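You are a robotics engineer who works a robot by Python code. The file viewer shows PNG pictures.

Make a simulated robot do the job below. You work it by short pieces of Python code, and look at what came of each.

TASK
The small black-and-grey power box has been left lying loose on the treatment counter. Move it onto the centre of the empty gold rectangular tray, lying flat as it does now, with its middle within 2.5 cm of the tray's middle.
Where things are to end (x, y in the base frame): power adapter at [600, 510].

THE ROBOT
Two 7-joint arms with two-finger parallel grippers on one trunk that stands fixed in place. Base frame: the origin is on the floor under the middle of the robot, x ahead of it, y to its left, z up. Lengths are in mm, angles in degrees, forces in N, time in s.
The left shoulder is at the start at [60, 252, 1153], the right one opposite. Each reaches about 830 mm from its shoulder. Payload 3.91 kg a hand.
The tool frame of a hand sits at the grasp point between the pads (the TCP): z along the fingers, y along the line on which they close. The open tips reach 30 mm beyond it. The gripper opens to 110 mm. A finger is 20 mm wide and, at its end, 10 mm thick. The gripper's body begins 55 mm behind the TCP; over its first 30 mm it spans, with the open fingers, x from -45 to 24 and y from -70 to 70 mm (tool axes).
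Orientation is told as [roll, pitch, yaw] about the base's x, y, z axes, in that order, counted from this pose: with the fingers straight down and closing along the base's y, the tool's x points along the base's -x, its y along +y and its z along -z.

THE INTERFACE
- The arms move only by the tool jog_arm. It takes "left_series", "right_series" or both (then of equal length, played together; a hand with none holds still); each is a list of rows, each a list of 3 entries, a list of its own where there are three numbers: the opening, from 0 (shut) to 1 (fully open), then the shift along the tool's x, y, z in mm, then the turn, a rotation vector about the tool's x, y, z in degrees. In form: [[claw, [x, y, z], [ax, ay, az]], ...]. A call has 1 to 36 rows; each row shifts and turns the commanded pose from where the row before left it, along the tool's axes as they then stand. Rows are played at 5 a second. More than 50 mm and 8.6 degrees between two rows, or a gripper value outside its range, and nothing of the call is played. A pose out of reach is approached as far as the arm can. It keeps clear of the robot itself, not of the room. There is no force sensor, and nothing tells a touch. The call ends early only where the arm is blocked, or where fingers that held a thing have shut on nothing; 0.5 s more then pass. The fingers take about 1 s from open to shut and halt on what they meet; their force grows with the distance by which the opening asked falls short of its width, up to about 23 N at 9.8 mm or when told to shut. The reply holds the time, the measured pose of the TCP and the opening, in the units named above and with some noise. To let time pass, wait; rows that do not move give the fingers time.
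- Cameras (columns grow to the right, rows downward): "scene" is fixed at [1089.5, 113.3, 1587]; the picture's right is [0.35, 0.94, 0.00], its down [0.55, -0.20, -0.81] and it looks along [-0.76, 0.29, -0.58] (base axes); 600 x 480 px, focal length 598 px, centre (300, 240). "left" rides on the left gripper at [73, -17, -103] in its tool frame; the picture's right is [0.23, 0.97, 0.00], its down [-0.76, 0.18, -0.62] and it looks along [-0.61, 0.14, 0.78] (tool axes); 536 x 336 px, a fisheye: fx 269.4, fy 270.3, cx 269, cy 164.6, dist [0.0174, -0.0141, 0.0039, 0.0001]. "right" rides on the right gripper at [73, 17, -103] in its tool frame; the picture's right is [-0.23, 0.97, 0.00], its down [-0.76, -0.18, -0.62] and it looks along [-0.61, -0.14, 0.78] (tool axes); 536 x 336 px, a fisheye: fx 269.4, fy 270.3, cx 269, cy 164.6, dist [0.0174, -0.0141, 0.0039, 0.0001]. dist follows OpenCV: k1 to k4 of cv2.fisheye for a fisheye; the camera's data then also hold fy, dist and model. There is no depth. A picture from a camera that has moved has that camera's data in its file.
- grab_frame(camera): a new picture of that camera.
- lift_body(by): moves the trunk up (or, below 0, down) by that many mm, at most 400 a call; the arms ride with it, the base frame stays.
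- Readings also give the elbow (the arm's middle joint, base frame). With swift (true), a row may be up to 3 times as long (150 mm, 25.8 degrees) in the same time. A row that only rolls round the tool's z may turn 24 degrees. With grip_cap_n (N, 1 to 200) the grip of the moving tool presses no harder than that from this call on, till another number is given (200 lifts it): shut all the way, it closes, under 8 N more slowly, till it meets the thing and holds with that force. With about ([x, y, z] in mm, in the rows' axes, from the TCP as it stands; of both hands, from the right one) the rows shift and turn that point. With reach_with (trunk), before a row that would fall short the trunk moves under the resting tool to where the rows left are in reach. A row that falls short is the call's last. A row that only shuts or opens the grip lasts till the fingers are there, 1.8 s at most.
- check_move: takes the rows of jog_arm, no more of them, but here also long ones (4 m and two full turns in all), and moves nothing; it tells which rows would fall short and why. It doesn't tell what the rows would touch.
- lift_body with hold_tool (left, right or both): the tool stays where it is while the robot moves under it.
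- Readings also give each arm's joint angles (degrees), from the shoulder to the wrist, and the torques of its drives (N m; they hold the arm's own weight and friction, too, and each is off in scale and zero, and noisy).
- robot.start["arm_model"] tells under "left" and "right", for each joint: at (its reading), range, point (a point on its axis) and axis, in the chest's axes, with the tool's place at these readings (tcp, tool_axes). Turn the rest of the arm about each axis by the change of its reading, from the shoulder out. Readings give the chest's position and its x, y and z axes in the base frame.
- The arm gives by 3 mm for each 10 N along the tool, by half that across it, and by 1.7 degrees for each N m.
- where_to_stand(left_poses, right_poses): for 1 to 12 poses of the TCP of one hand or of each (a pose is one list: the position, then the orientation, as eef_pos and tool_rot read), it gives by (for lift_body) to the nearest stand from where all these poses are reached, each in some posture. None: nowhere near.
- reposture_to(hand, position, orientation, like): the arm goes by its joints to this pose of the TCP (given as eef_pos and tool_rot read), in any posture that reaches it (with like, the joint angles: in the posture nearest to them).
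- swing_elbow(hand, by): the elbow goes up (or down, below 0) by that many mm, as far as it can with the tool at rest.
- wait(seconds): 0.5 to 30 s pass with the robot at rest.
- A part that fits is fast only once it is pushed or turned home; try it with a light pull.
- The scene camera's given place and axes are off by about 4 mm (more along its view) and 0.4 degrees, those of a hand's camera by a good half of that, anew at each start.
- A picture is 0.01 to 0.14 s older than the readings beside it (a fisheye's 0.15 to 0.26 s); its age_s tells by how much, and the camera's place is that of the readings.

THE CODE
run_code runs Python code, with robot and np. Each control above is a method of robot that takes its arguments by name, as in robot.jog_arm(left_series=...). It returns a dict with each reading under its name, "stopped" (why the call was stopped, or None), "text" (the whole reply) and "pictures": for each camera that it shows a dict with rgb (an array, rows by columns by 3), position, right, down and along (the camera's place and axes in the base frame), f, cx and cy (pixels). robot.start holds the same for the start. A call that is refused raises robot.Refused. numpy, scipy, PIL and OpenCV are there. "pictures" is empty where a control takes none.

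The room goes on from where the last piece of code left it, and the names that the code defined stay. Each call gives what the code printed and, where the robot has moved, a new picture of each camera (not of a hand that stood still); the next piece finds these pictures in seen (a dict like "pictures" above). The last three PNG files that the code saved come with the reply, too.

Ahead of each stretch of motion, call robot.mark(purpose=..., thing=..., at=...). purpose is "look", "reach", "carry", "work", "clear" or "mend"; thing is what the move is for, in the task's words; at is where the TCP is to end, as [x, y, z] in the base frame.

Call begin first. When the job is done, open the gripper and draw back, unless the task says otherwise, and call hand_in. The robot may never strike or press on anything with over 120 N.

Request:
begin()

```text
The code runs in /workdir/runs/start0.
t: 0.0
left_eef_pos: [332.6, 387.1, 1227.3]
left_tool_rot: [-0.1, 0.0, 0.0]
left_width: 110.1
left_joint angles: [33.2, 125.3, 18.7, 113.2, 133.3, -97.6, 29.9]
left_joint torques: [6.81, 10.99, 6.57, -4.01, 0.02, -0.07, -0.05]
left_elbow: [61.9, 518.1, 1355.4]
right_eef_pos: [430.7, 43.4, 1138.6]
right_tool_rot: [0.0, -0.2, -0.1]
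right_width: 109.9
right_joint angles: [136.3, 5.9, -84.8, 87.5, -69.2, 97.9, -96.0]
right_joint torques: [21.28, 1.42, 7.75, -0.86, 0.02, -0.31, 0.0]
right_elbow: [371.9, -256.1, 1273.6]
trunk travel left (down, up): [-416.0, 99.0]
chest position: [42.8, 0.7, 1162.9]
chest axes: [[0.905, 0.0002, -0.4255], [-0.0002, 1.0, 0.0], [0.4255, 0.0001, 0.905]]
at 0 s; pictures: scene, right, left
```

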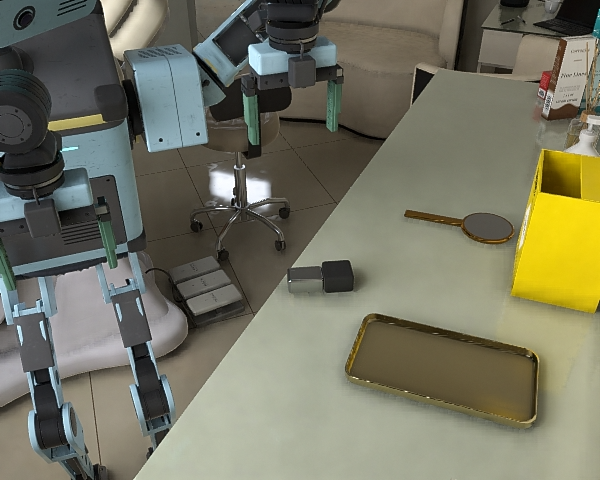

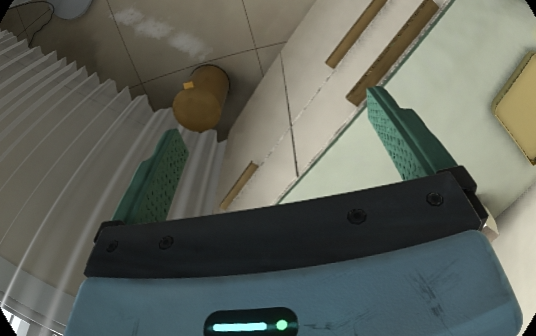

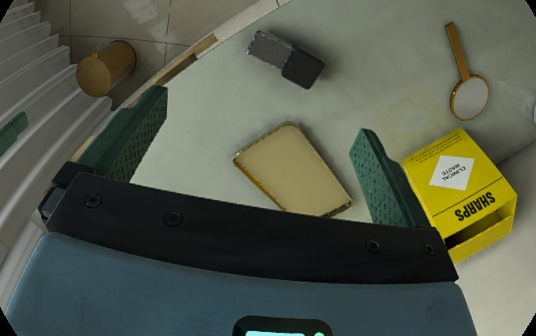

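```python
from PIL import Image
import cv2
S=robot.start
print(S.keys())
for k,p in S['pictures'].items():
    print(k,{a:b for a,b in p.items() if a!='rgb'})
print(S['arm_model'])
def crop(p,box,sc,name):
    im=Image.fromarray(np.array(p['rgb']).astype(np.uint8)).crop(box)
    im=im.resize((im.width*sc,im.height*sc),Image.BICUBIC); im.save(name)
P=S['pictures']
crop(P['scene'],(270,240,380,315),9,'a.png')
crop(P['left'],(230,15,340,105),9,'b.png')
crop(P['scene'],(330,295,560,445),5,'c.png')
```

```text
dict_keys(['stopped', 'text', 't', 'left_eef_pos', 'left_tool_rot', 'left_width', 'left_joint angles', 'left_joint torques', 'left_elbow', 'right_eef_pos', 'right_tool_rot', 'right_width', 'right_joint angles', 'right_joint torques', 'right_elbow', 'trunk travel left (down, up)', 'chest position', 'chest axes', 'pictures', 'arm_model'])
scene {'position': array([1089.5,  113.3, 1587. ]), 'right': array([0.351 , 0.9364, 0.    ]), 'down': array([ 0.5453, -0.2044, -0.813 ]), 'along': array([-0.7612,  0.2853, -0.5823]), 'f': 598.4, 'cx': 300.0, 'cy': 240.0, 'age_s': 0.073}
right {'position': array([ 356.4,   60. , 1242.3]), 'right': array([2.263e-01, 9.741e-01, 1.000e-04]), 'down': array([ 0.7611, -0.1769,  0.624 ]), 'along': array([ 0.6079, -0.1411, -0.7814]), 'f': 269.4, 'cx': 269.0, 'cy': 164.6, 'fy': 270.3, 'dist': array([ 0.0174, -0.0141,  0.0039,  0.0001]), 'model': 'fisheye', 'age_s': 0.205}
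left {'position': array([ 260.5,  370.6, 1330.6]), 'right': array([-2.296e-01,  9.733e-01, -1.000e-04]), 'down': array([0.7595, 0.1792, 0.6253]), 'along': array([ 0.6086,  0.1435, -0.7804]), 'f': 269.4, 'cx': 269.0, 'cy': 164.6, 'fy': 270.3, 'dist': array([ 0.0174, -0.0141,  0.0039,  0.0001]), 'model': 'fisheye', 'age_s': 0.246}
{'left': {'at': [33.16, 125.33, 18.72, 113.24, 133.34, -97.59, 29.88], 'range': [[-66.0, 170.0], [-23.0, 147.0], [-147.0, 147.0], [2.0, 144.0], [-164.0, 164.0], [-115.0, 115.0], [-172.0, 172.0]], 'point': [[20.0, 182.0, 0.0], [20.0, 252.0, 0.0], [-11.6, 333.4, 48.3], [-65.8, 517.9, 183.2], [4.2, 489.8, 253.1], [154.9, 387.0, 354.7], [178.4, 387.0, 305.0]], 'axis': [[0.0, -1.0, 0.0], [0.8372, 0.0, 0.5469], [0.3163, -0.8158, -0.4842], [0.6912, 0.5477, -0.4714], [-0.7218, 0.4924, -0.4864], [-0.4494, -0.8679, -0.2116], [-0.4264, 0.0002, 0.9045]], 'slides': [False, False, False, False, False, False, False], 'tcp': [235.9, 386.9, 182.9], 'tool_axes': [[-0.9045, -0.0017, -0.4264], [-0.0014, 1.0, -0.0009], [0.4264, -0.0002, -0.9045]]}, 'right': {'at': [136.32, 5.86, -84.77, 87.45, -69.16, 97.9, -96.01], 'range': [[-66.0, 170.0], [-23.0, 147.0], [-147.0, 147.0], [2.0, 144.0], [-164.0, 164.0], [-115.0, 115.0], [-172.0, 172.0]], 'point': [[20.0, -182.0, 0.0], [20.0, -252.0, 0.0], [88.6, -262.2, 71.8], [248.8, -256.3, 243.5], [272.8, -163.8, 281.4], [280.1, 42.0, 316.6], [303.5, 42.0, 266.8]], 'axis': [[0.0, -1.0, 0.0], [0.7232, 0.0, -0.6907], [0.687, -0.1021, 0.7194], [-0.7266, -0.0907, 0.681], [0.0349, 0.9851, 0.1683], [-0.8998, 0.1042, -0.4237], [0.426, 0.0, -0.9047]], 'slides': [False, False, False, False, False, False, False], 'tcp': [361.0, 42.0, 144.7], 'tool_axes': [[-0.9047, -0.0004, -0.426], [-0.0004, 1.0, -0.0002], [0.426, 0.0, -0.9047]]}}
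at 0 s; pictures: a.png, b.png, c.png
```

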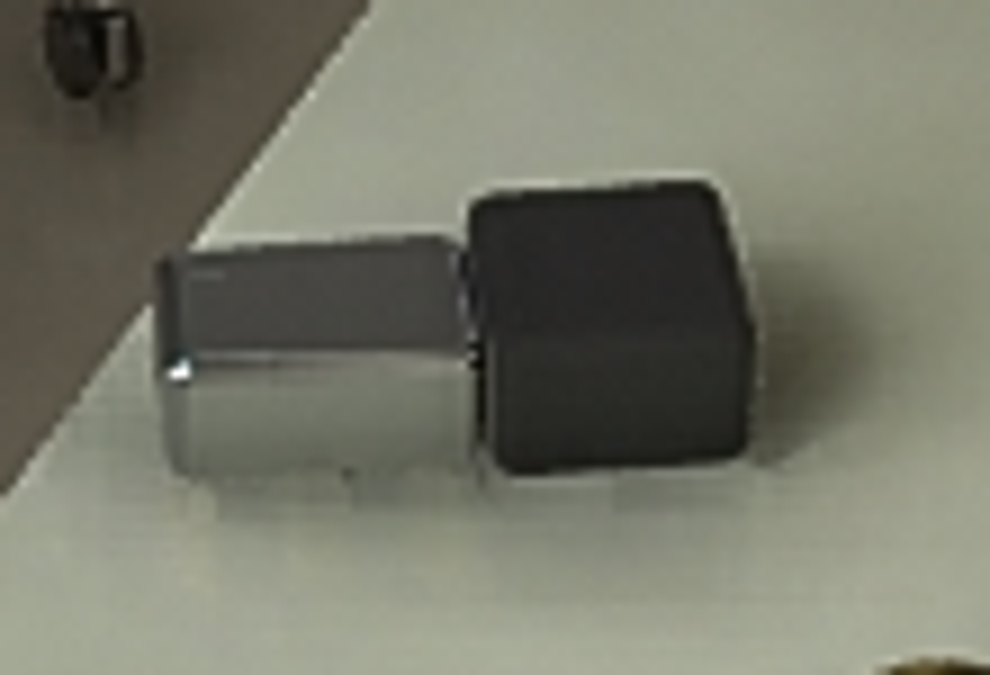

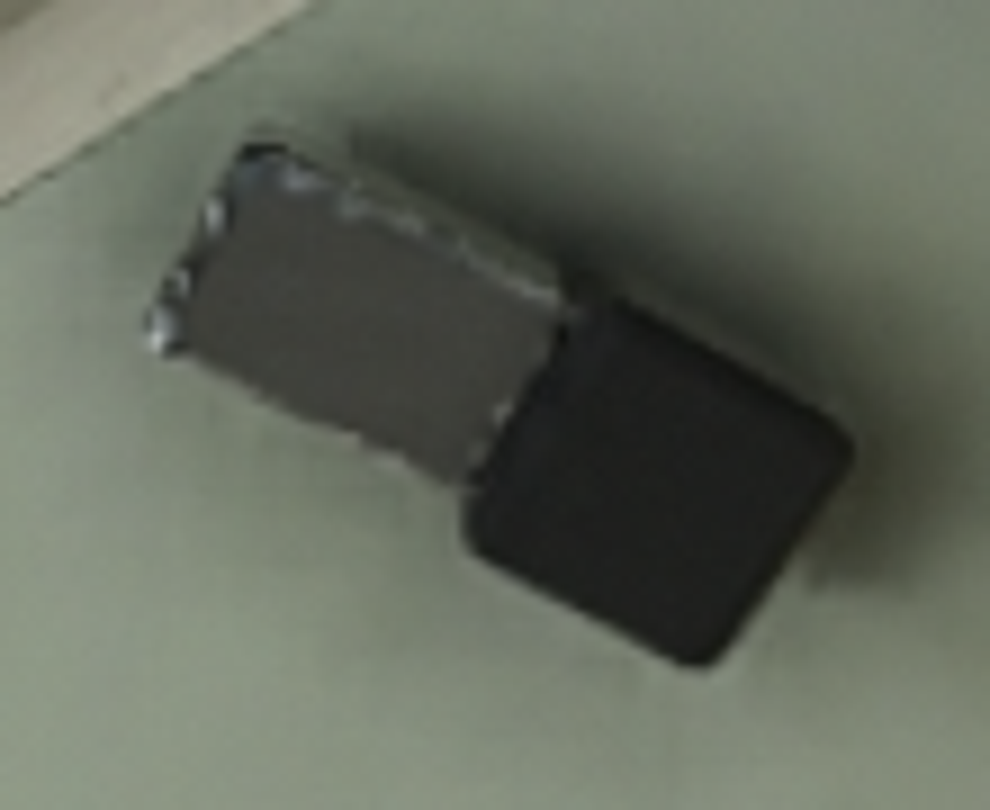

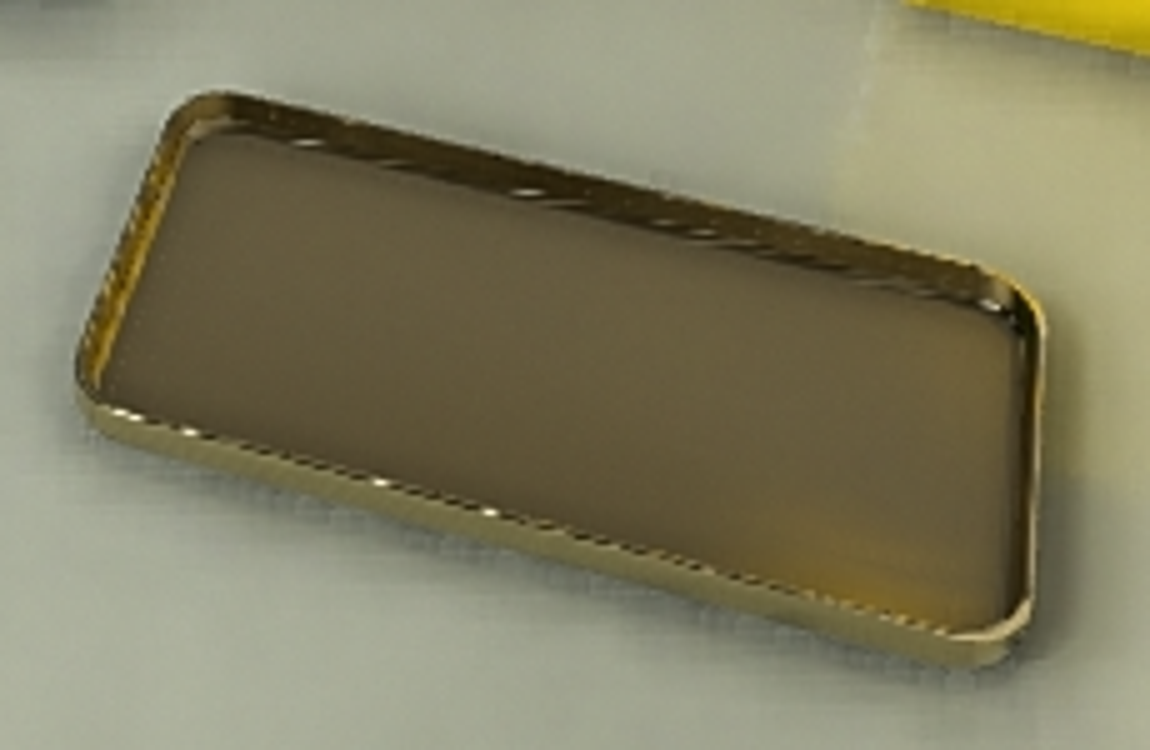

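```python
def ray(p,u,v):
    if p.get('model')=='fisheye':
        K=np.array([[p['f'],0,p['cx']],[0,p['fy'],p['cy']],[0,0,1.]])
        x,y=cv2.fisheye.undistortPoints(np.array([[[u,v]]],float),K,np.array(p['dist'],float))[0,0]
    else:
        x,y=(u-p['cx'])/p['f'],(v-p['cy'])/p['f']
    d=x*np.array(p['right'])+y*np.array(p['down'])+np.array(p['along'])
    return np.array(p['position'],float),d/np.linalg.norm(d)
def proj(p,X):
    X=np.atleast_2d(np.array(X,float))-p['position']
    c=np.stack([X@p['right'],X@p['down'],X@p['along']],1)
    if p.get('model')=='fisheye':
        r=np.hypot(c[:,0],c[:,1]); th=np.arctan2(r,c[:,2]); k=p['dist']
        td=th*(1+k[0]*th**2+k[1]*th**4+k[2]*th**6+k[3]*th**8)
        return np.stack([p['cx']+p['f']*td*c[:,0]/r,p['cy']+p['fy']*td*c[:,1]/r],1)
    return np.stack([p['cx']+p['f']*c[:,0]/c[:,2],p['cy']+p['f']*c[:,1]/c[:,2]],1)
def tri(*rs):
    A=np.zeros((3,3));b=np.zeros(3)
    for o,d in rs:
        M=np.eye(3)-np.outer(d,d);A+=M;b+=M@o
    X=np.linalg.solve(A,b)
    return X.round(1),[round(float(np.linalg.norm(np.cross(X-o,d))),1) for o,d in rs]
def onz(r,z):
    o,d=r; return (o+d*(z-o[2])/d[2]).round(1)
sa=lambda u,v:ray(P['scene'],270+u/9-.5,240+v/9-.5)
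lb=lambda u,v:ray(P['left'],230+u/9-.5,15+v/9-.5)
for n,a,b in [('blk near-l',(485,335),(458,540)),('blk near-r',(757,322),(705,680)),('blk far-r',(718,178),(860,455)),('blk far-l',(468,198),(605,320)),('gr near-l',(165,368),(142,345)),('gr far-l',(157,258),(238,160)),('gr near-r',(470,355),(465,495)),('gr far-r',(455,235),(565,310))]:
    print(n,tri(sa(*a),lb(*b)))
crop(P['left'],(220,105,370,230),7,'a.png')
crop(P['left'],(425,10,510,130),7,'b.png')
crop(P['scene'],(395,195,525,255),8,'c.png')
```

```text
blk near-l (array([384.7, 417.5, 963. ]), [1.1, 1.1])
blk near-r (array([398.8, 464.2, 962.7]), [2.6, 2.6])
blk far-r (array([355.2, 476.7, 961.5]), [2.2, 2.2])
blk far-l (array([344.3, 430.5, 961.9]), [1.2, 1.2])
gr near-l (array([365.9, 362.2, 956.9]), [0.8, 0.8])
gr far-l (array([334. , 371.1, 956.5]), [1.6, 1.6])
gr near-r (array([379.6, 417.3, 954.6]), [0.6, 0.6])
gr far-r (array([346.1, 426.2, 955.3]), [2.3, 2.3])
at 0 s; pictures: a.png, b.png, c.png
```

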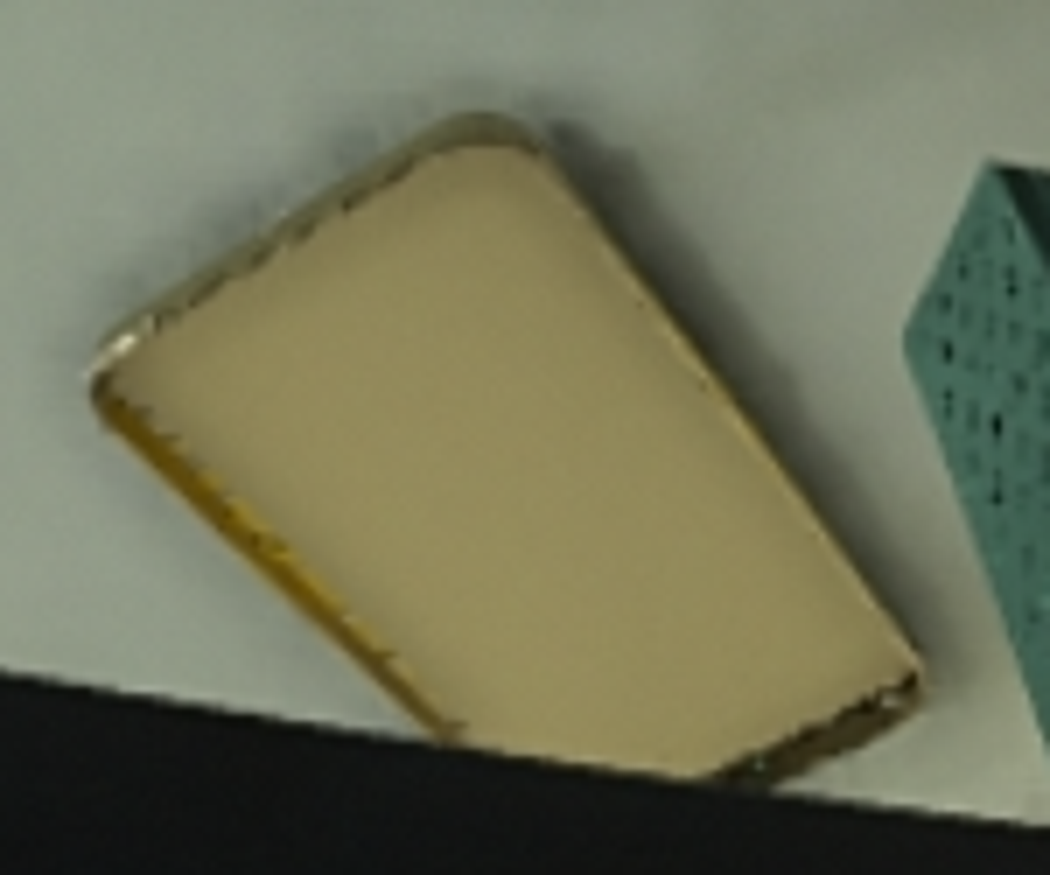

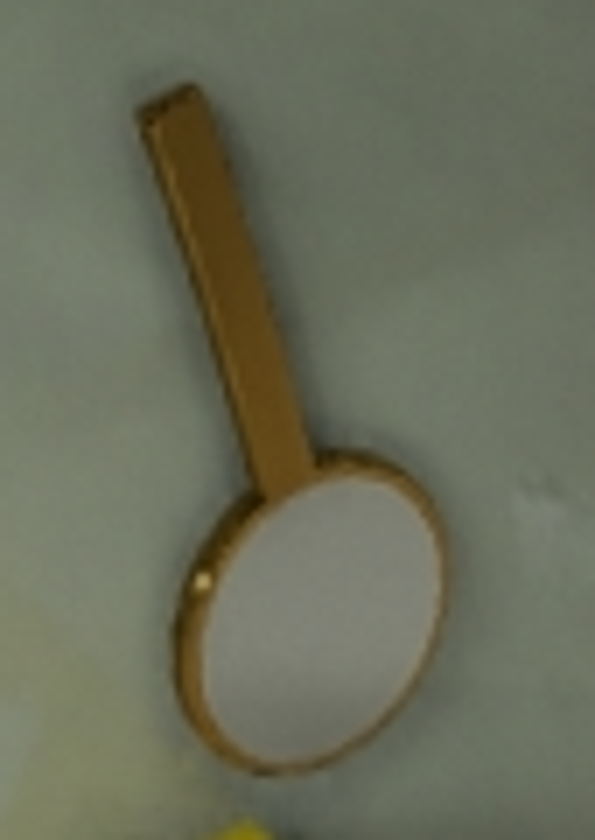

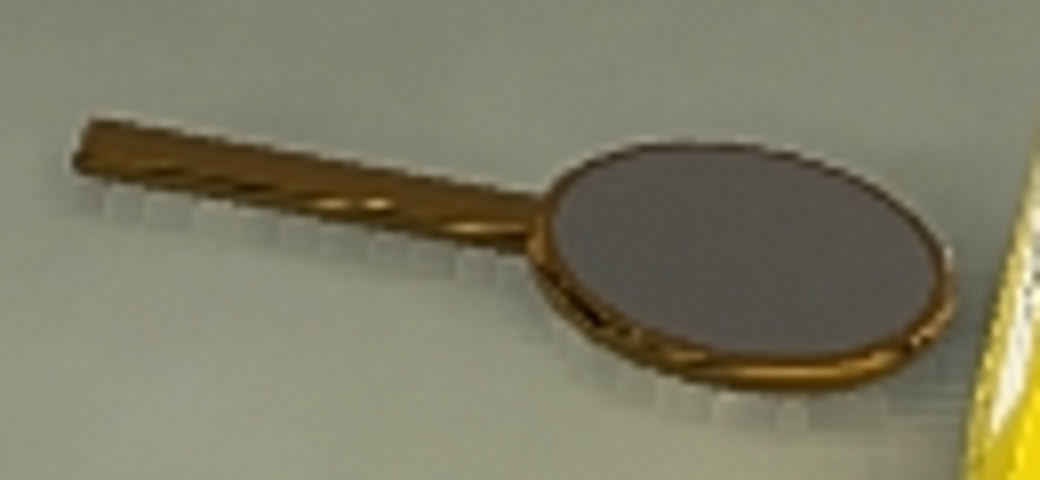

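```python
def zat(r,xy):
    o,d=r; t=((np.array(xy)-o[:2])@d[:2])/(d[:2]@d[:2]); return (o+t*d).round(1)
print('blk bottom',zat(sa(497,478),(384.7,417.5)),zat(sa(750,463),(398.8,464.2)))
print('grey bottom',zat(sa(175,478),(365.9,362.2)),zat(sa(470,465),(379.6,417.3)))
sc=lambda u,v:ray(P['scene'],330+u/5-.5,295+v/5-.5)
la=lambda u,v:ray(P['left'],220+u/7-.5,105+v/7-.5)
print('tray',tri(sc(200,97),la(490,143)),tri(sc(88,392),la(100,385)),tri(sc(1030,285),la(922,700)))
sm=lambda u,v:ray(P['scene'],395+u/8-.5,195+v/8-.5)
lm=lambda u,v:ray(P['left'],425+u/7-.5,10+v/7-.5)
print('mirror',tri(sm(745,252),lm(322,618)),tri(sm(85,135),lm(178,112)))
for z in (930,935,940,945):
    c=[onz(sc(*q),z) for q in [(182,80),(1052,282),(1028,655),(60,400)]]
    print(z,c,np.mean(c,0))
for q in [(512,295),(598,312)]: print(onz(ray(P['scene'],*q),925))
print('bin top',tri(ray(P['scene'],532,193),ray(P['left'],445,236)),tri(ray(P['scene'],543,149),ray(P['left'],518,196)))
print(onz(ray(P['left'],461,128),925),onz(ray(P['left'],402,160),925))
```

```text
blk bottom [386.3 421.2 929.1] [400.1 466.7 930.1]
grey bottom [366.7 364.4 930.4] [380.1 418.4 928.1]
tray (array([473.8, 458.3, 943.2]), [2.6, 2.6]) (array([569.4, 378. , 939.4]), [1.5, 1.5]) (array([633.3, 648. , 942.5]), [4.7, 4.7])
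mirror (array([323.6, 784.2, 934.7]), [3.5, 3.5]) (array([224.5, 660. , 938.5]), [1.3, 1.3])
930 [array([451.7, 466.3, 930. ]), array([623.9, 671.6, 930. ]), array([731.8, 577.8, 930. ]), array([562. , 374.6, 930. ])] [592.35  522.575 930.   ]
935 [array([456.5, 463.6, 935. ]), array([627.5, 667.3, 935. ]), array([734.5, 574.2, 935. ]), array([566. , 372.6, 935. ])] [596.125 519.425 935.   ]
940 [array([461.4, 460.9, 940. ]), array([631. , 663.1, 940. ]), array([737.2, 570.7, 940. ]), array([570. , 370.6, 940. ])] [599.9   516.325 940.   ]
945 [array([466.2, 458.3, 945. ]), array([634.5, 658.8, 945. ]), array([740. , 567.2, 945. ]), array([574. , 368.7, 945. ])] [603.675 513.25  945.   ]
[498.3 716.1 925. ]
[582.6 821.  925. ]
bin top (array([ 494.4,  705.8, 1126.1]), [1.1, 1.1]) (array([ 389.9,  807.5, 1128.5]), [1.2, 1.2])
[391.7 809.2 925. ] [502.  709.6 925. ]
at 0 s; pictures: none, as the robot has not moved
```

```python
from scipy.spatial.transform import Rotation as Rot
D=np.diag([-1.,1,-1])
def RR(rpy): return Rot.from_euler('xyz',rpy,degrees=True).as_matrix()@D
def rows_from(p0,R0,poses):
    rows=[];p=np.array(p0,float);R=R0
    for g,q,Q in poses:
        rows.append([float(g),(R.T@(np.array(q)-p)).tolist(),Rot.from_matrix(R.T@Q).as_rotvec(degrees=True).tolist()])
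        p=np.array(q,float);R=Q
    return rows
def line(p0,R0,g0,p1,R1,g1,n):
    rv=Rot.from_matrix(R0.T@R1).as_rotvec();out=[]
    for i in range(1,n+1):
        t=i/n;s=t*t*(3-2*t)
        out.append((g0+(g1-g0)*s,np.array(p0)+(np.array(p1)-np.array(p0))*s,R0@Rot.from_rotvec(rv*s).as_matrix()))
    return out
p0=np.array(S['left_eef_pos']);R0=RR(S['left_tool_rot'])
Rg=RR([0,0,75]);pre=np.array([368.3,437.5,1045])
a=line(p0,R0,1,pre,Rg,.75,14)
rows1=rows_from(p0,R0,a)
allr=rows_from(p0,R0,a+[(.75,[368.3,437.5,965],Rg),(.75,[368.3,437.5,1030],Rg),(.75,[605,530,1030],Rg),(.75,[605,530,966],Rg),(.75,[605,530,1100],Rg)])
print(robot.check_move(left_series=allr)['text'])
```

```text
every row is in reach
at 0 s; pictures: scene
```

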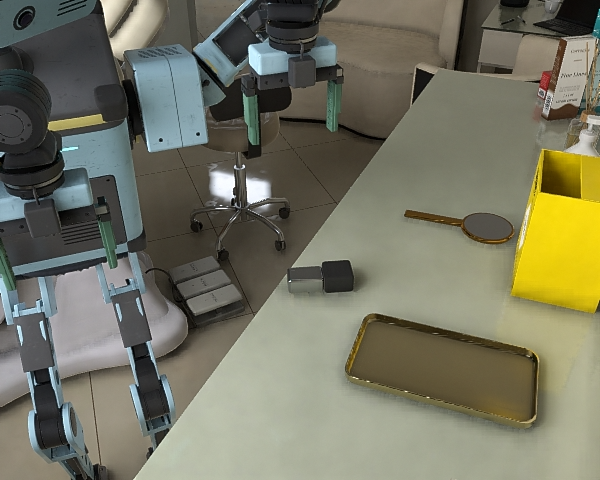

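```python
pre=np.array([368.3,437.5,1030])
rows1=rows_from(p0,R0,line(p0,R0,1,pre,Rg,.72,14))
robot.mark(purpose="reach",thing="black-and-grey power box",at=[368.3,437.5,965])
r=robot.jog_arm(left_series=rows1);print(r['text'])
```

```text
t: 3.5
left_eef_pos: [368.5, 437.6, 1030.4]
left_tool_rot: [0.0, -0.5, 74.8]
left_width: 81.1
left_joint angles: [22.7, 125.6, -7.7, 121.6, 117.1, -64.3, 98.7]
left_joint torques: [8.25, 12.24, 7.17, -2.77, 0.03, -0.07, -0.05]
left_elbow: [96.6, 526.8, 1343.5]
right_eef_pos: [430.8, 43.3, 1138.8]
right_tool_rot: [0.0, -0.2, -0.1]
right_width: 109.9
right_joint angles: [136.4, 5.8, -84.7, 87.4, -69.1, 98.0, -96.0]
right_joint torques: [21.0, 1.56, 7.6, -0.92, 0.01, -0.38, 0.01]
right_elbow: [371.9, -256.1, 1273.6]
left joints allow a turn about the tool's z of: [280.0, -90.0]
trunk travel left (down, up): [-416.0, 99.0]
chest position: [41.5, -1.1, 1161.1]
chest axes: [[0.9046, 0.0, -0.4264], [0.0, 1.0, 0.0], [0.4264, 0.0, 0.9046]]
at 4 s; pictures: scene, left
```

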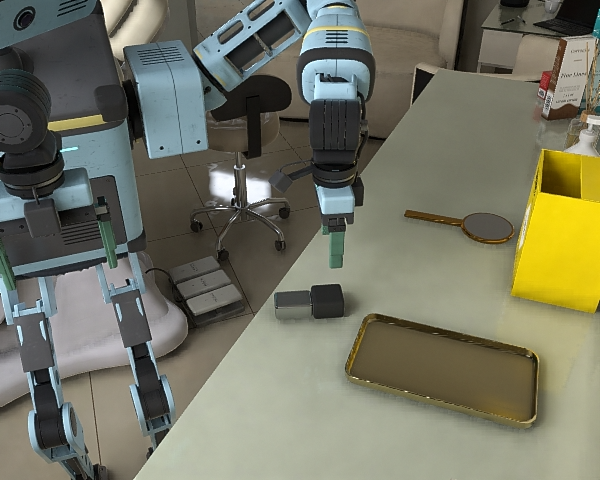

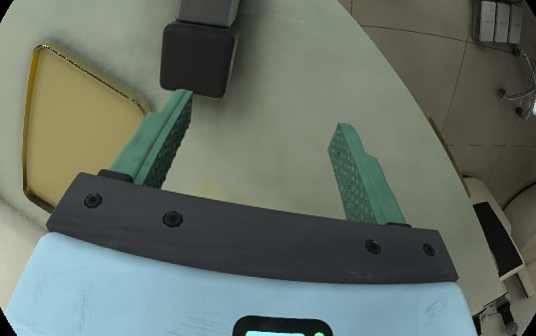

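```python
old=dict(seen)
Q={c:robot.grab_frame(camera=c)['pictures'][c] for c in('scene','left')}
print({a:b for a,b in Q['left'].items() if a!='rgb'})
crop(old['scene'],(255,265,365,340),9,'c.png')
crop(Q['scene'],(255,265,365,340),9,'a.png')
crop(Q['left'],(140,0,270,120),8,'b.png')
```

```text
{'position': array([ 365.5,  362.2, 1131.8]), 'right': array([-0.9994,  0.0339, -0.0021]), 'down': array([0.025 , 0.7778, 0.628 ]), 'along': array([ 0.0229,  0.6276, -0.7782]), 'f': 269.4, 'cx': 269.0, 'cy': 164.6, 'fy': 270.3, 'dist': array([ 0.0174, -0.0141,  0.0039,  0.0001]), 'model': 'fisheye', 'age_s': 0.232}
at 4 s; pictures: c.png, a.png, b.png
```

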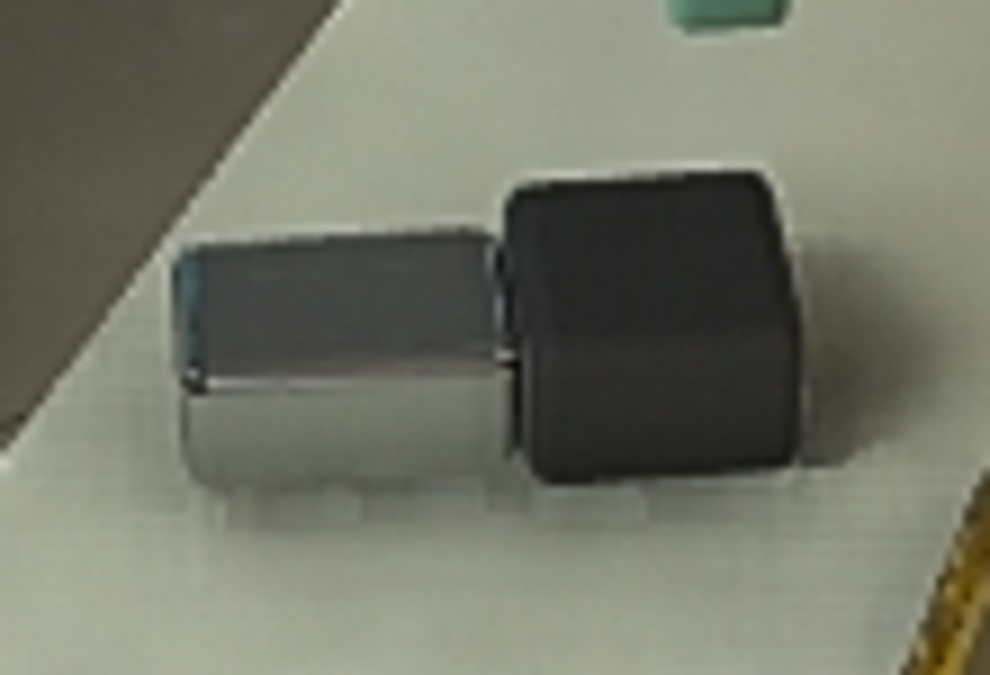

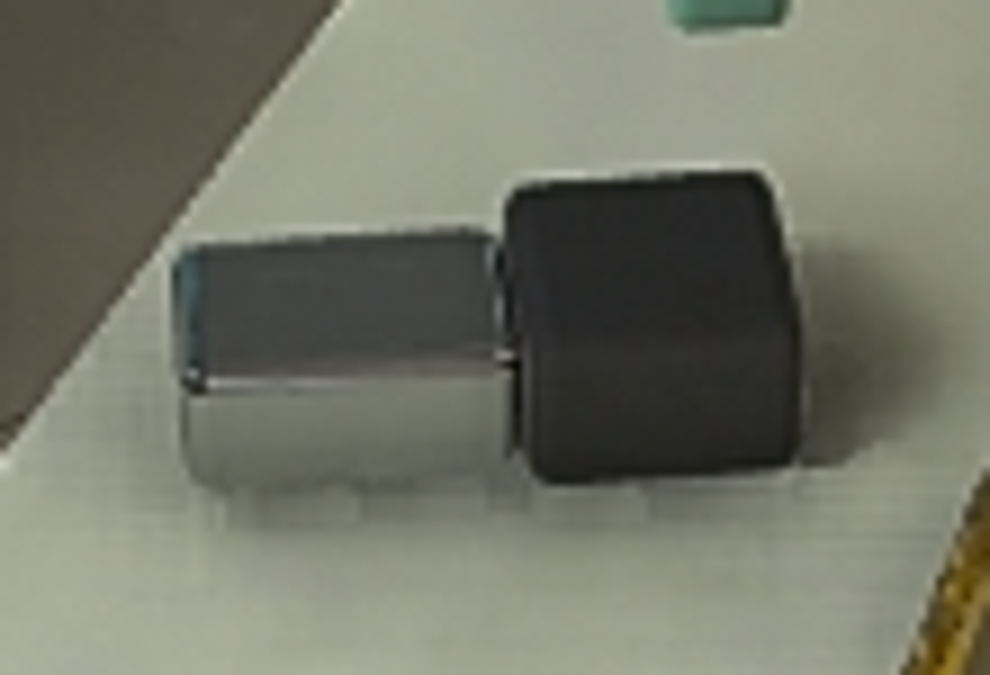

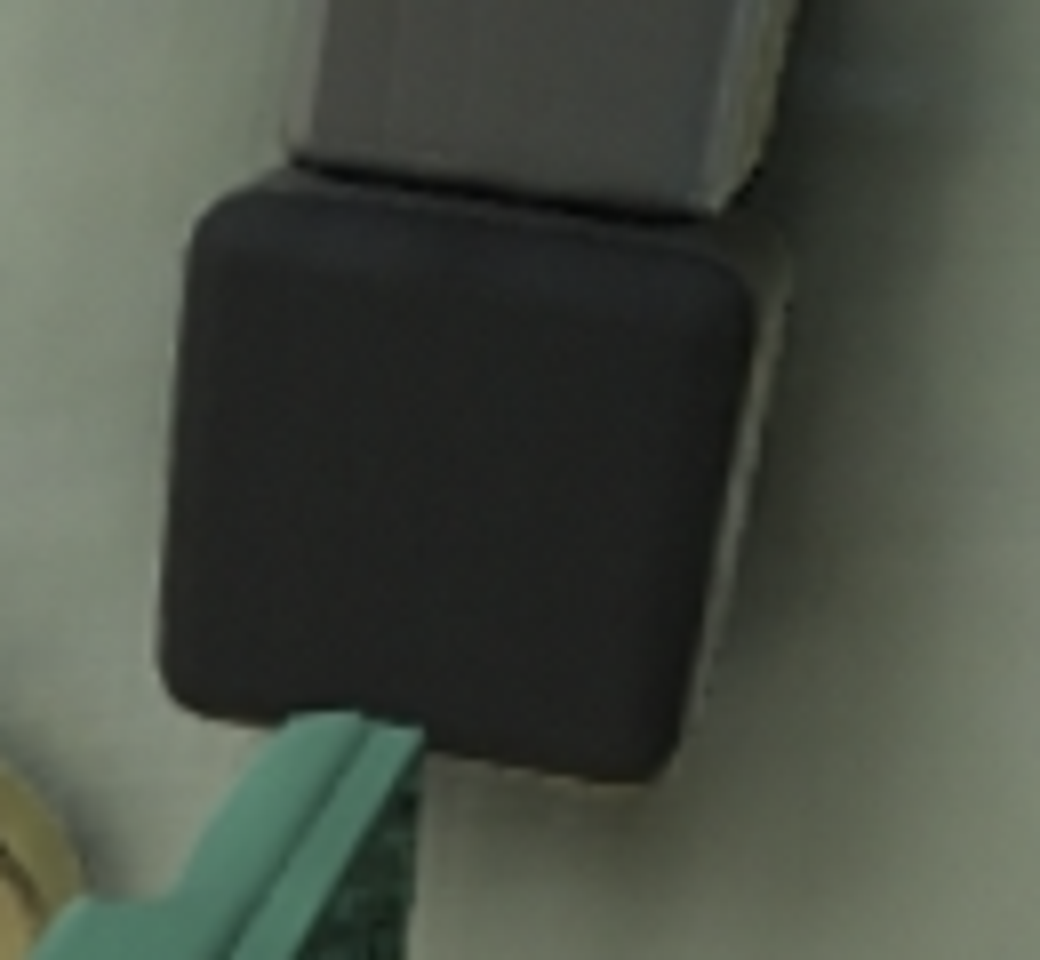

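```python
s2=lambda u,v:ray(Q['scene'],255+u/9-.5,265+v/9-.5)
l2=lambda u,v:ray(Q['left'],140+u/8-.5,v/8-.5)
C=[]
for n,a,b in [('near-l',(524,348),(192,190)),('near-r',(803,330),(155,712)),('far-r',(768,168),(672,795)),('far-l',(505,187),(762,265))]:
    X,e=tri(s2(*a),l2(*b));C.append(X);print(n,X,e,onz(s2(*a),962),onz(l2(*b),962))
print(np.mean(C,0))
for a in [(180,388),(170,250),(510,362),(492,228)]:print(onz(s2(*a),956))
for b in [(285,152),(718,212),(298,0),(762,0)]:print(onz(l2(*b),956))
# finger tip check
Rn=RR(r['left_tool_rot']);pn=np.array(r['left_eef_pos'])
for sy in(-1,1):
  for sx in(-10,10):
    X=pn+Rn@np.array([sx,sy*40.5,30]);print(sy,sx,proj(Q['left'],X).round(1),proj(Q['scene'],X).round(1))
```

```text
near-l [434.4 381.6 958.3] [1.4, 1.4] [438.3 378.6 962. ] [433.3 382.5 962. ]
near-r [447.3 428.4 958.7] [0.7, 0.7] [451.  425.9 962. ] [445.9 427.8 962. ]
far-r [401.3 441.9 955.7] [0.7, 0.7] [408.4 437.9 962. ] [400.1 439.8 962. ]
far-l [388.9 395.  955.1] [0.5, 0.5] [396.6 391.4 962. ] [388.1 394.1 962. ]
[417.975 411.725 956.95 ]
[420.7 321.4 956. ]
[385.2 331.4 956. ]
[434.6 377.5 956. ]
[399.9 387.7 956. ]
[427.1 381.3 956. ]
[392.1 390.5 956. ]
[424.3 368.8 956. ]
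[387.3 373.5 956. ]
-1 -10 [[196. 124.]] [[340.7 265.4]]
-1 10 [[199.3  92.5]] [[328.2 266.2]]
1 -10 [[329.5 150.3]] [[333.6 236.1]]
1 10 [[341.4 122.6]] [[321.9 236.8]]
at 4 s; pictures: none, as the robot has not moved
```

```python
ss=lambda t:(lambda u:u*u*(3-2*u))(min(1,max(0,t)))
G=np.array([414.3,403,963.])
N=12;poses=[]
for i in range(1,N+1):
    t=i/N;q=pre.copy()
    q[:2]=pre[:2]+(G[:2]-pre[:2])*ss(t/.55)
    q[2]=pre[2]+(G[2]-pre[2])*ss((t-.25)/.75)
    poses.append((.72,q,Rg))
robot.mark(purpose="reach",thing="black-and-grey power box",at=G.tolist())
r=robot.jog_arm(left_series=rows_from(pre,Rg,poses));print(r['text'])
```

```text
t: 6.3
left_eef_pos: [414.7, 403.9, 962.0]
left_tool_rot: [-0.1, -0.3, 75.0]
left_width: 81.1
left_joint angles: [-2.0, 129.3, 5.4, 117.4, 113.3, -52.7, 106.2]
left_joint torques: [12.96, 10.09, 6.15, -1.8, -0.01, 0.03, -0.01]
left_elbow: [182.4, 507.5, 1328.1]
right_eef_pos: [430.7, 43.3, 1138.6]
right_tool_rot: [0.0, -0.2, -0.1]
right_width: 109.9
right_joint angles: [136.4, 5.8, -84.7, 87.4, -69.1, 98.0, -96.0]
right_joint torques: [20.79, 2.08, 7.0, -0.49, -0.02, -0.35, 0.03]
right_elbow: [371.9, -256.1, 1273.6]
left joints allow a turn about the tool's z of: [280.0, -80.0]
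trunk travel left (down, up): [-416.0, 99.0]
chest position: [41.4, -1.1, 1161.2]
chest axes: [[0.9046, 0.0, -0.4263], [0.0, 1.0, 0.0], [0.4263, 0.0, 0.9046]]
at 6 s; pictures: scene, left
```

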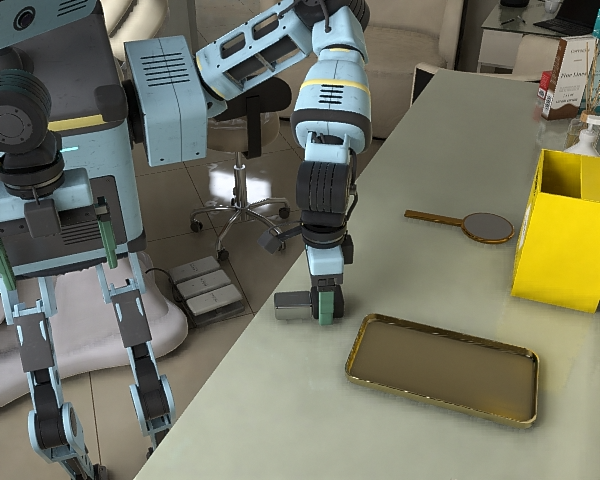

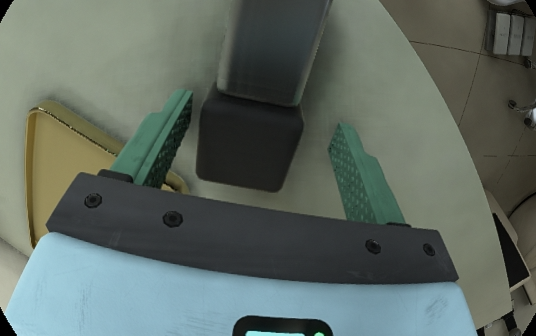

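```python
from PIL import ImageDraw
L=seen['left'];Sn=seen['scene']
def over(p,box,sc,pts,name):
    im=Image.fromarray(np.array(p['rgb']).astype(np.uint8)).crop(box)
    im=im.resize((im.width*sc,im.height*sc),Image.BICUBIC).point(lambda v:int(255*(v/255)**.7));d=ImageDraw.Draw(im)
    for u,v in proj(p,pts):
        x,y=(u+.5-box[0])*sc,(v+.5-box[1])*sc;d.ellipse((x-4,y-4,x+4,y+4),fill='red')
    im.save(name)
Rn=RR(r['left_tool_rot']);pn=np.array(r['left_eef_pos'])
tips=[pn+Rn@np.array([sx,sy*40.5,30]) for sx in(-10,10) for sy in(-1,1)]
over(L,(150,50,380,220),5,C+tips+[pn],'a.png')
over(Sn,(255,265,365,340),9,C+tips,'b.png')
```

```text
at 6 s; pictures: a.png, b.png
```

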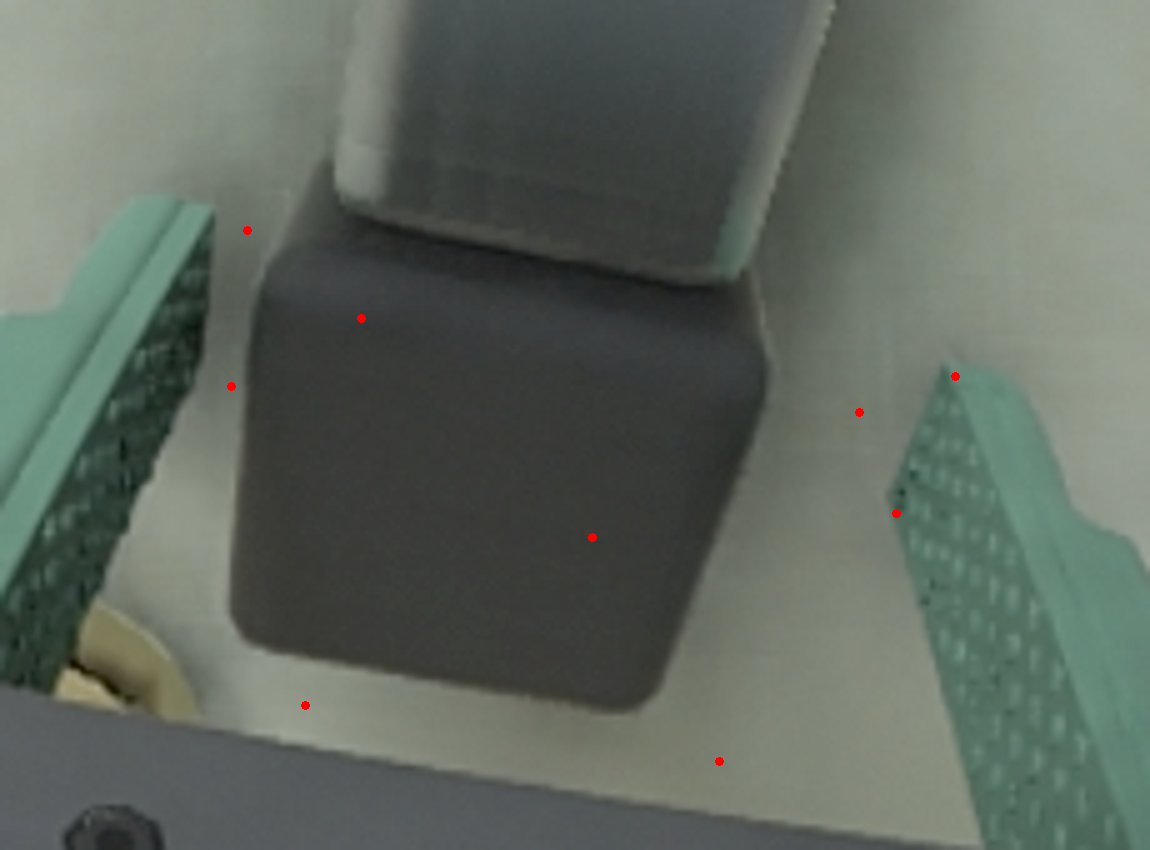

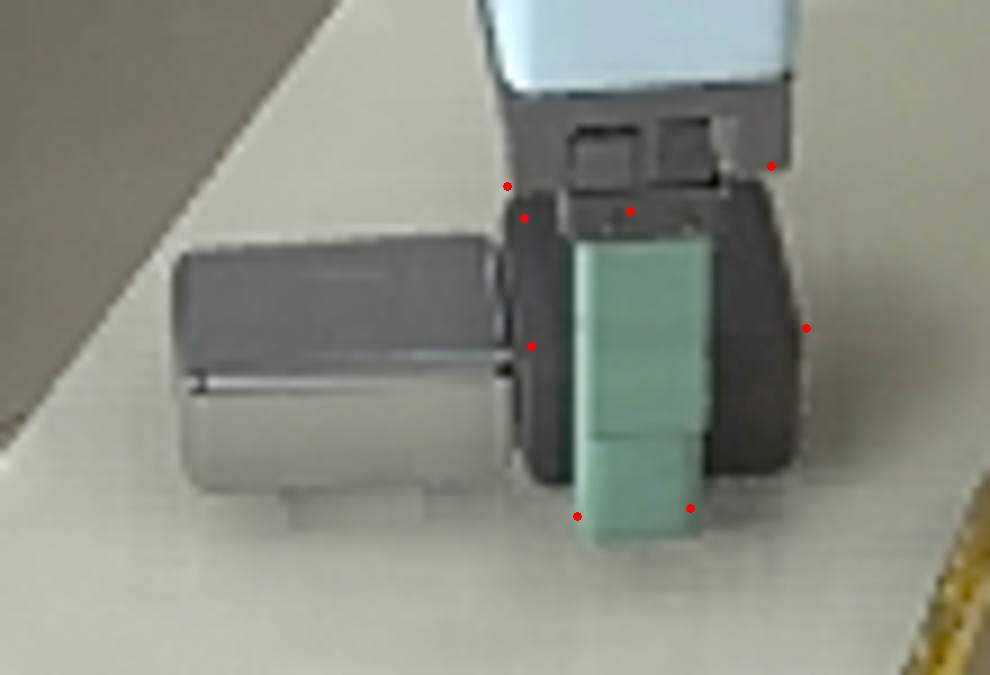

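```python
Q2={c:robot.grab_frame(camera=c)['pictures'][c] for c in('scene','left')}
L=Q2['left']
print({a:b for a,b in L.items() if a!='rgb'})
over(L,(150,50,380,220),5,C+tips+[pn],'a.png')
crop(Q2['scene'],(255,265,365,340),9,'b.png')
l3=lambda u,v:ray(L,150+u/5-.5,50+v/5-.5)
for n,a,b,c in [('near-l',(524,348),(192,190),(258,255)),('near-r',(803,330),(155,712),(226,643)),('far-r',(768,168),(672,795),(650,720)),('far-l',(505,187),(762,265),(780,350))]:
    print(n,tri(l2(*b),l3(*c)),tri(s2(*a),l3(*c)),(Rn.T@(onz(l3(*c),959)-pn)).round(1))
for c in[(214,210),(203,362),(945,364),(888,498)]:
    print((Rn.T@(onz(l3(*c),932)-pn)).round(1))
```

```text
{'position': array([ 411.7,  326.7, 1063.3]), 'right': array([-9.994e-01,  3.400e-02,  6.000e-04]), 'down': array([0.0269, 0.7774, 0.6284]), 'along': array([ 0.0209,  0.6281, -0.7778]), 'f': 269.4, 'cx': 269.0, 'cy': 164.6, 'fy': 270.3, 'dist': array([ 0.0174, -0.0141,  0.0039,  0.0001]), 'model': 'fisheye', 'age_s': 0.228}
near-l (array([449.1, 387.3, 928.7]), [2.4, 2.4]) (array([441.4, 375.1, 963.9]), [2.5, 2.5]) [ 21.2 -34.6   2.9]
near-r (array([461.8, 439.2, 934.3]), [2.5, 2.5]) (array([453.6, 421.9, 961.3]), [4.0, 4.0]) [-24.7 -34.5   3.2]
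far-r (array([407.2, 452.5, 936.5]), [2.1, 2.1]) (array([408.4, 436.1, 958.8]), [3.4, 3.4]) [-25.2  12.2   3.1]
far-l (array([392.9, 400.4, 932.1]), [1.0, 1.0]) (array([397.1, 388.6, 960.5]), [3.2, 3.2]) [22.  12.   2.9]
[ 11.9 -44.4  30. ]
[ -7.5 -44.2  30.1]
[11.2 38.7 29.9]
[-8.1 38.7 30. ]
at 6 s; pictures: a.png, b.png
```

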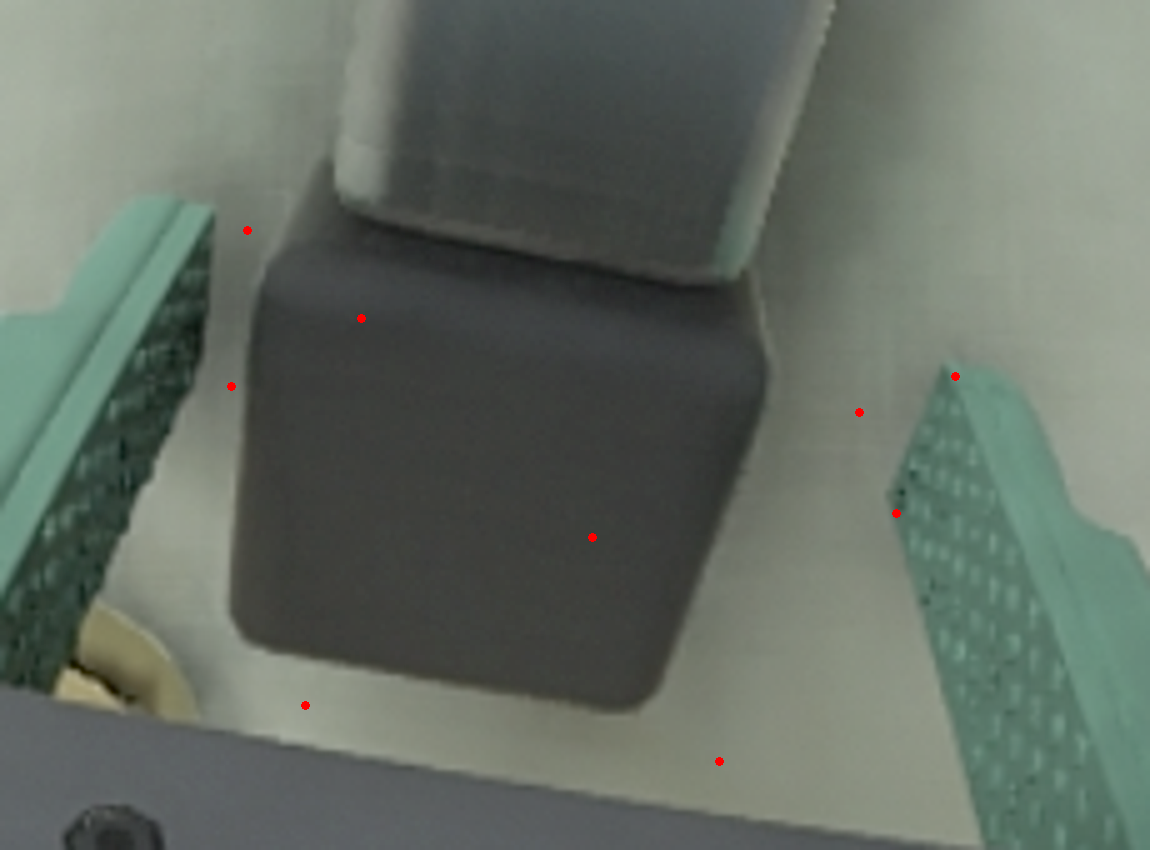

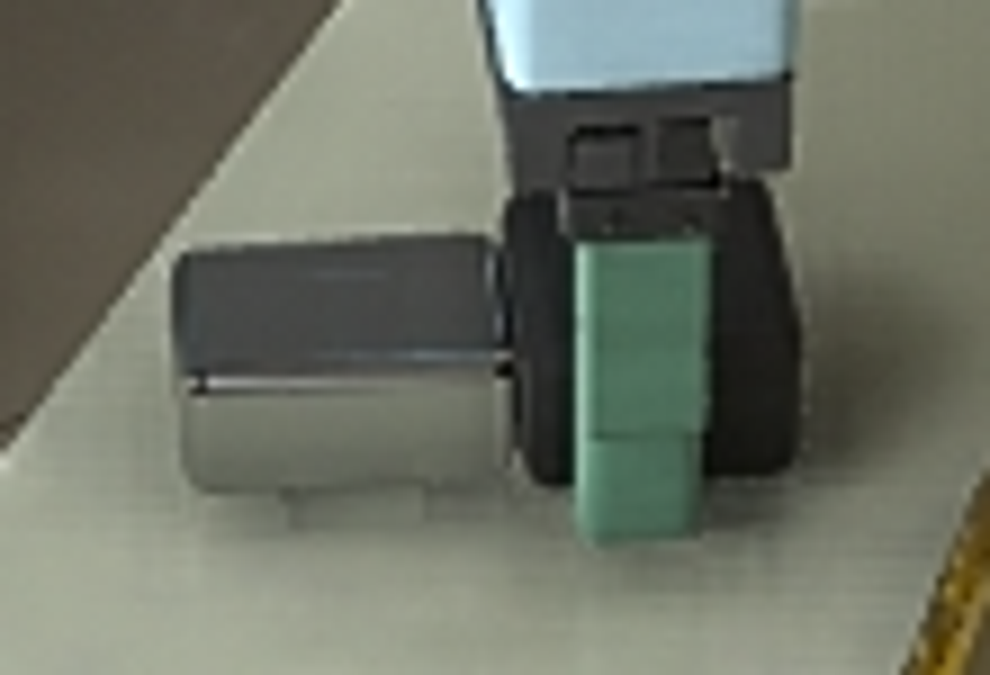

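```python
G2=G+Rg@np.array([4,-8,0])
robot.mark(purpose="reach",thing="black-and-grey power box",at=G2.round(1).tolist())
r=robot.jog_arm(left_series=[[.66,[2,-4,0],[0,0,0]],[.58,[2,-4,0],[0,0,0]],[0,[0,0,0],[0,0,0]]]);print(r['text'])
```

```text
t: 7.9
left_eef_pos: [421.6, 396.2, 962.3]
left_tool_rot: [0.0, -0.3, 75.0]
left_width: 49.5
left_joint angles: [-3.7, 130.4, 7.2, 116.6, 114.2, -52.6, 106.6]
left_joint torques: [13.29, 8.87, 6.29, -1.96, 0.04, -0.07, -0.04]
left_elbow: [193.3, 501.1, 1331.2]
right_eef_pos: [430.7, 43.4, 1138.6]
right_tool_rot: [0.0, -0.2, -0.1]
right_width: 109.9
right_joint angles: [136.4, 5.8, -84.7, 87.4, -69.1, 98.0, -96.0]
right_joint torques: [20.99, 1.9, 7.49, -0.46, -0.04, -0.31, -0.07]
right_elbow: [371.9, -256.1, 1273.6]
left joints allow a turn about the tool's z of: [280.0, -80.0]
trunk travel left (down, up): [-416.0, 99.0]
chest position: [41.4, -1.1, 1161.2]
chest axes: [[0.9046, 0.0, -0.4263], [0.0, 1.0, 0.0], [0.4263, 0.0, 0.9046]]
at 8 s; pictures: scene, left
```

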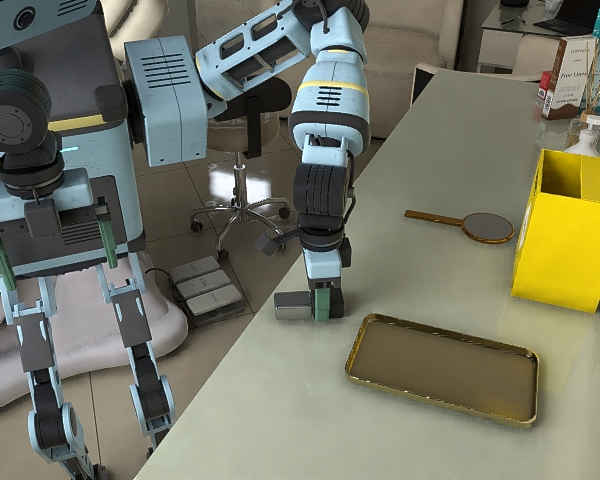

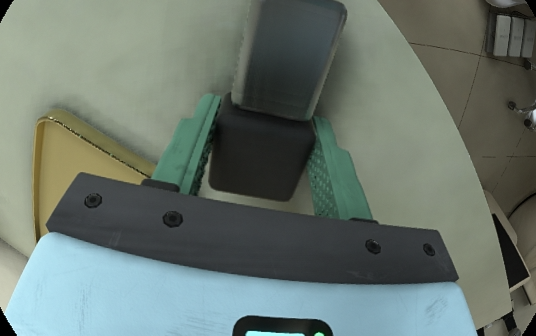

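```python
T=np.array([606.3,533.7,990.])
N=18;poses=[]
for i in range(1,N+1):
    t=i/N;q=G2.copy()
    q[:2]=G2[:2]+(T[:2]-G2[:2])*ss((t-.14)/.78)
    q[2]=G2[2]+57*ss(t/.36)+(T[2]-G2[2]-57)*ss((t-.65)/.35)
    poses.append((0,q,Rg))
robot.mark(purpose="carry",thing="black-and-grey power box",at=[606.3,533.7,965])
r=robot.jog_arm(left_series=rows_from(G2,Rg,poses));print(r['text'])
```

```text
t: 11.8
left_eef_pos: [607.7, 534.6, 989.6]
left_tool_rot: [0.0, -0.3, 75.0]
left_width: 49.5
left_joint angles: [-42.3, 139.1, 34.5, 44.2, 131.2, -76.9, 65.0]
left_joint torques: [22.41, 5.21, 4.97, -4.05, 0.02, 0.0, 0.0]
left_elbow: [312.6, 457.1, 1231.4]
right_eef_pos: [430.8, 43.5, 1138.6]
right_tool_rot: [0.0, -0.2, -0.1]
right_width: 109.9
right_joint angles: [136.4, 5.8, -84.7, 87.4, -69.2, 97.9, -96.0]
right_joint torques: [21.46, 1.89, 7.47, -0.37, 0.01, -0.29, -0.09]
right_elbow: [371.9, -256.1, 1273.6]
left joints allow a turn about the tool's z of: [240.0, -110.0]
trunk travel left (down, up): [-416.0, 99.0]
chest position: [41.4, -1.0, 1161.4]
chest axes: [[0.9047, -0.0001, -0.426], [0.0, 1.0, -0.0001], [0.426, 0.0001, 0.9047]]
at 12 s; pictures: scene, left
```

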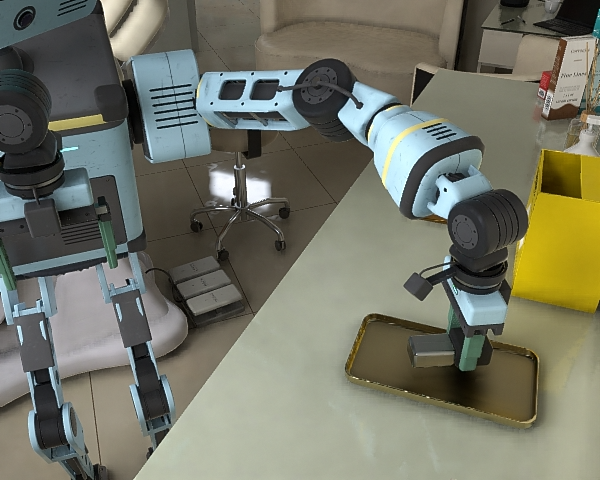

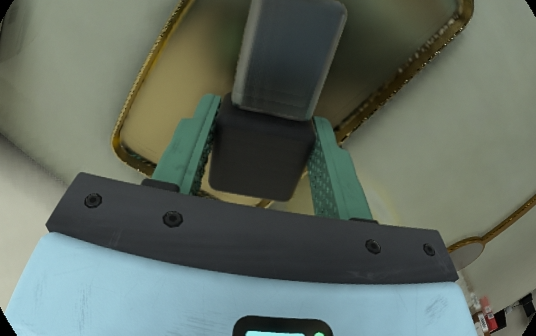

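```python
L=seen['left'];Sn=seen['scene']
for q in [(182,5),(150,62),(117,132),(135,163),(345,130),(400,80),(462,22)]:
    X=onz(ray(L,*q),942);d=X[:2]-[601,514];a=np.radians(50)
    print(q,X,round(d@[np.cos(a),np.sin(a)],1),round(d@[-np.sin(a),np.cos(a)],1))
Rn=RR(r['left_tool_rot']);pn=np.array(r['left_eef_pos'])
pts=[pn+Rn@np.array(v) for v in [(-31,-24,1),(76,-18,7),(76,18,7),(22.5,-18,7)]]
over(Sn,(335,295,555,440),5,pts,'a.png')
```

```text
(182, 5) [651.8 466.8 942. ] -3.5 -69.3
(150, 62) [677.2 497.8 942. ] 36.6 -68.8
(117, 132) [717.8 545.3 942. ] 99.1 -69.4
(135, 163) [712.4 574.3 942. ] 117.8 -46.6
(345, 130) [556.1 551.1 942. ] -0.4 58.2
(400, 80) [523.4 513.6 942. ] -50.2 59.2
(462, 22) [484.2 469.3 942. ] -109.3 60.7
at 12 s; pictures: a.png
```

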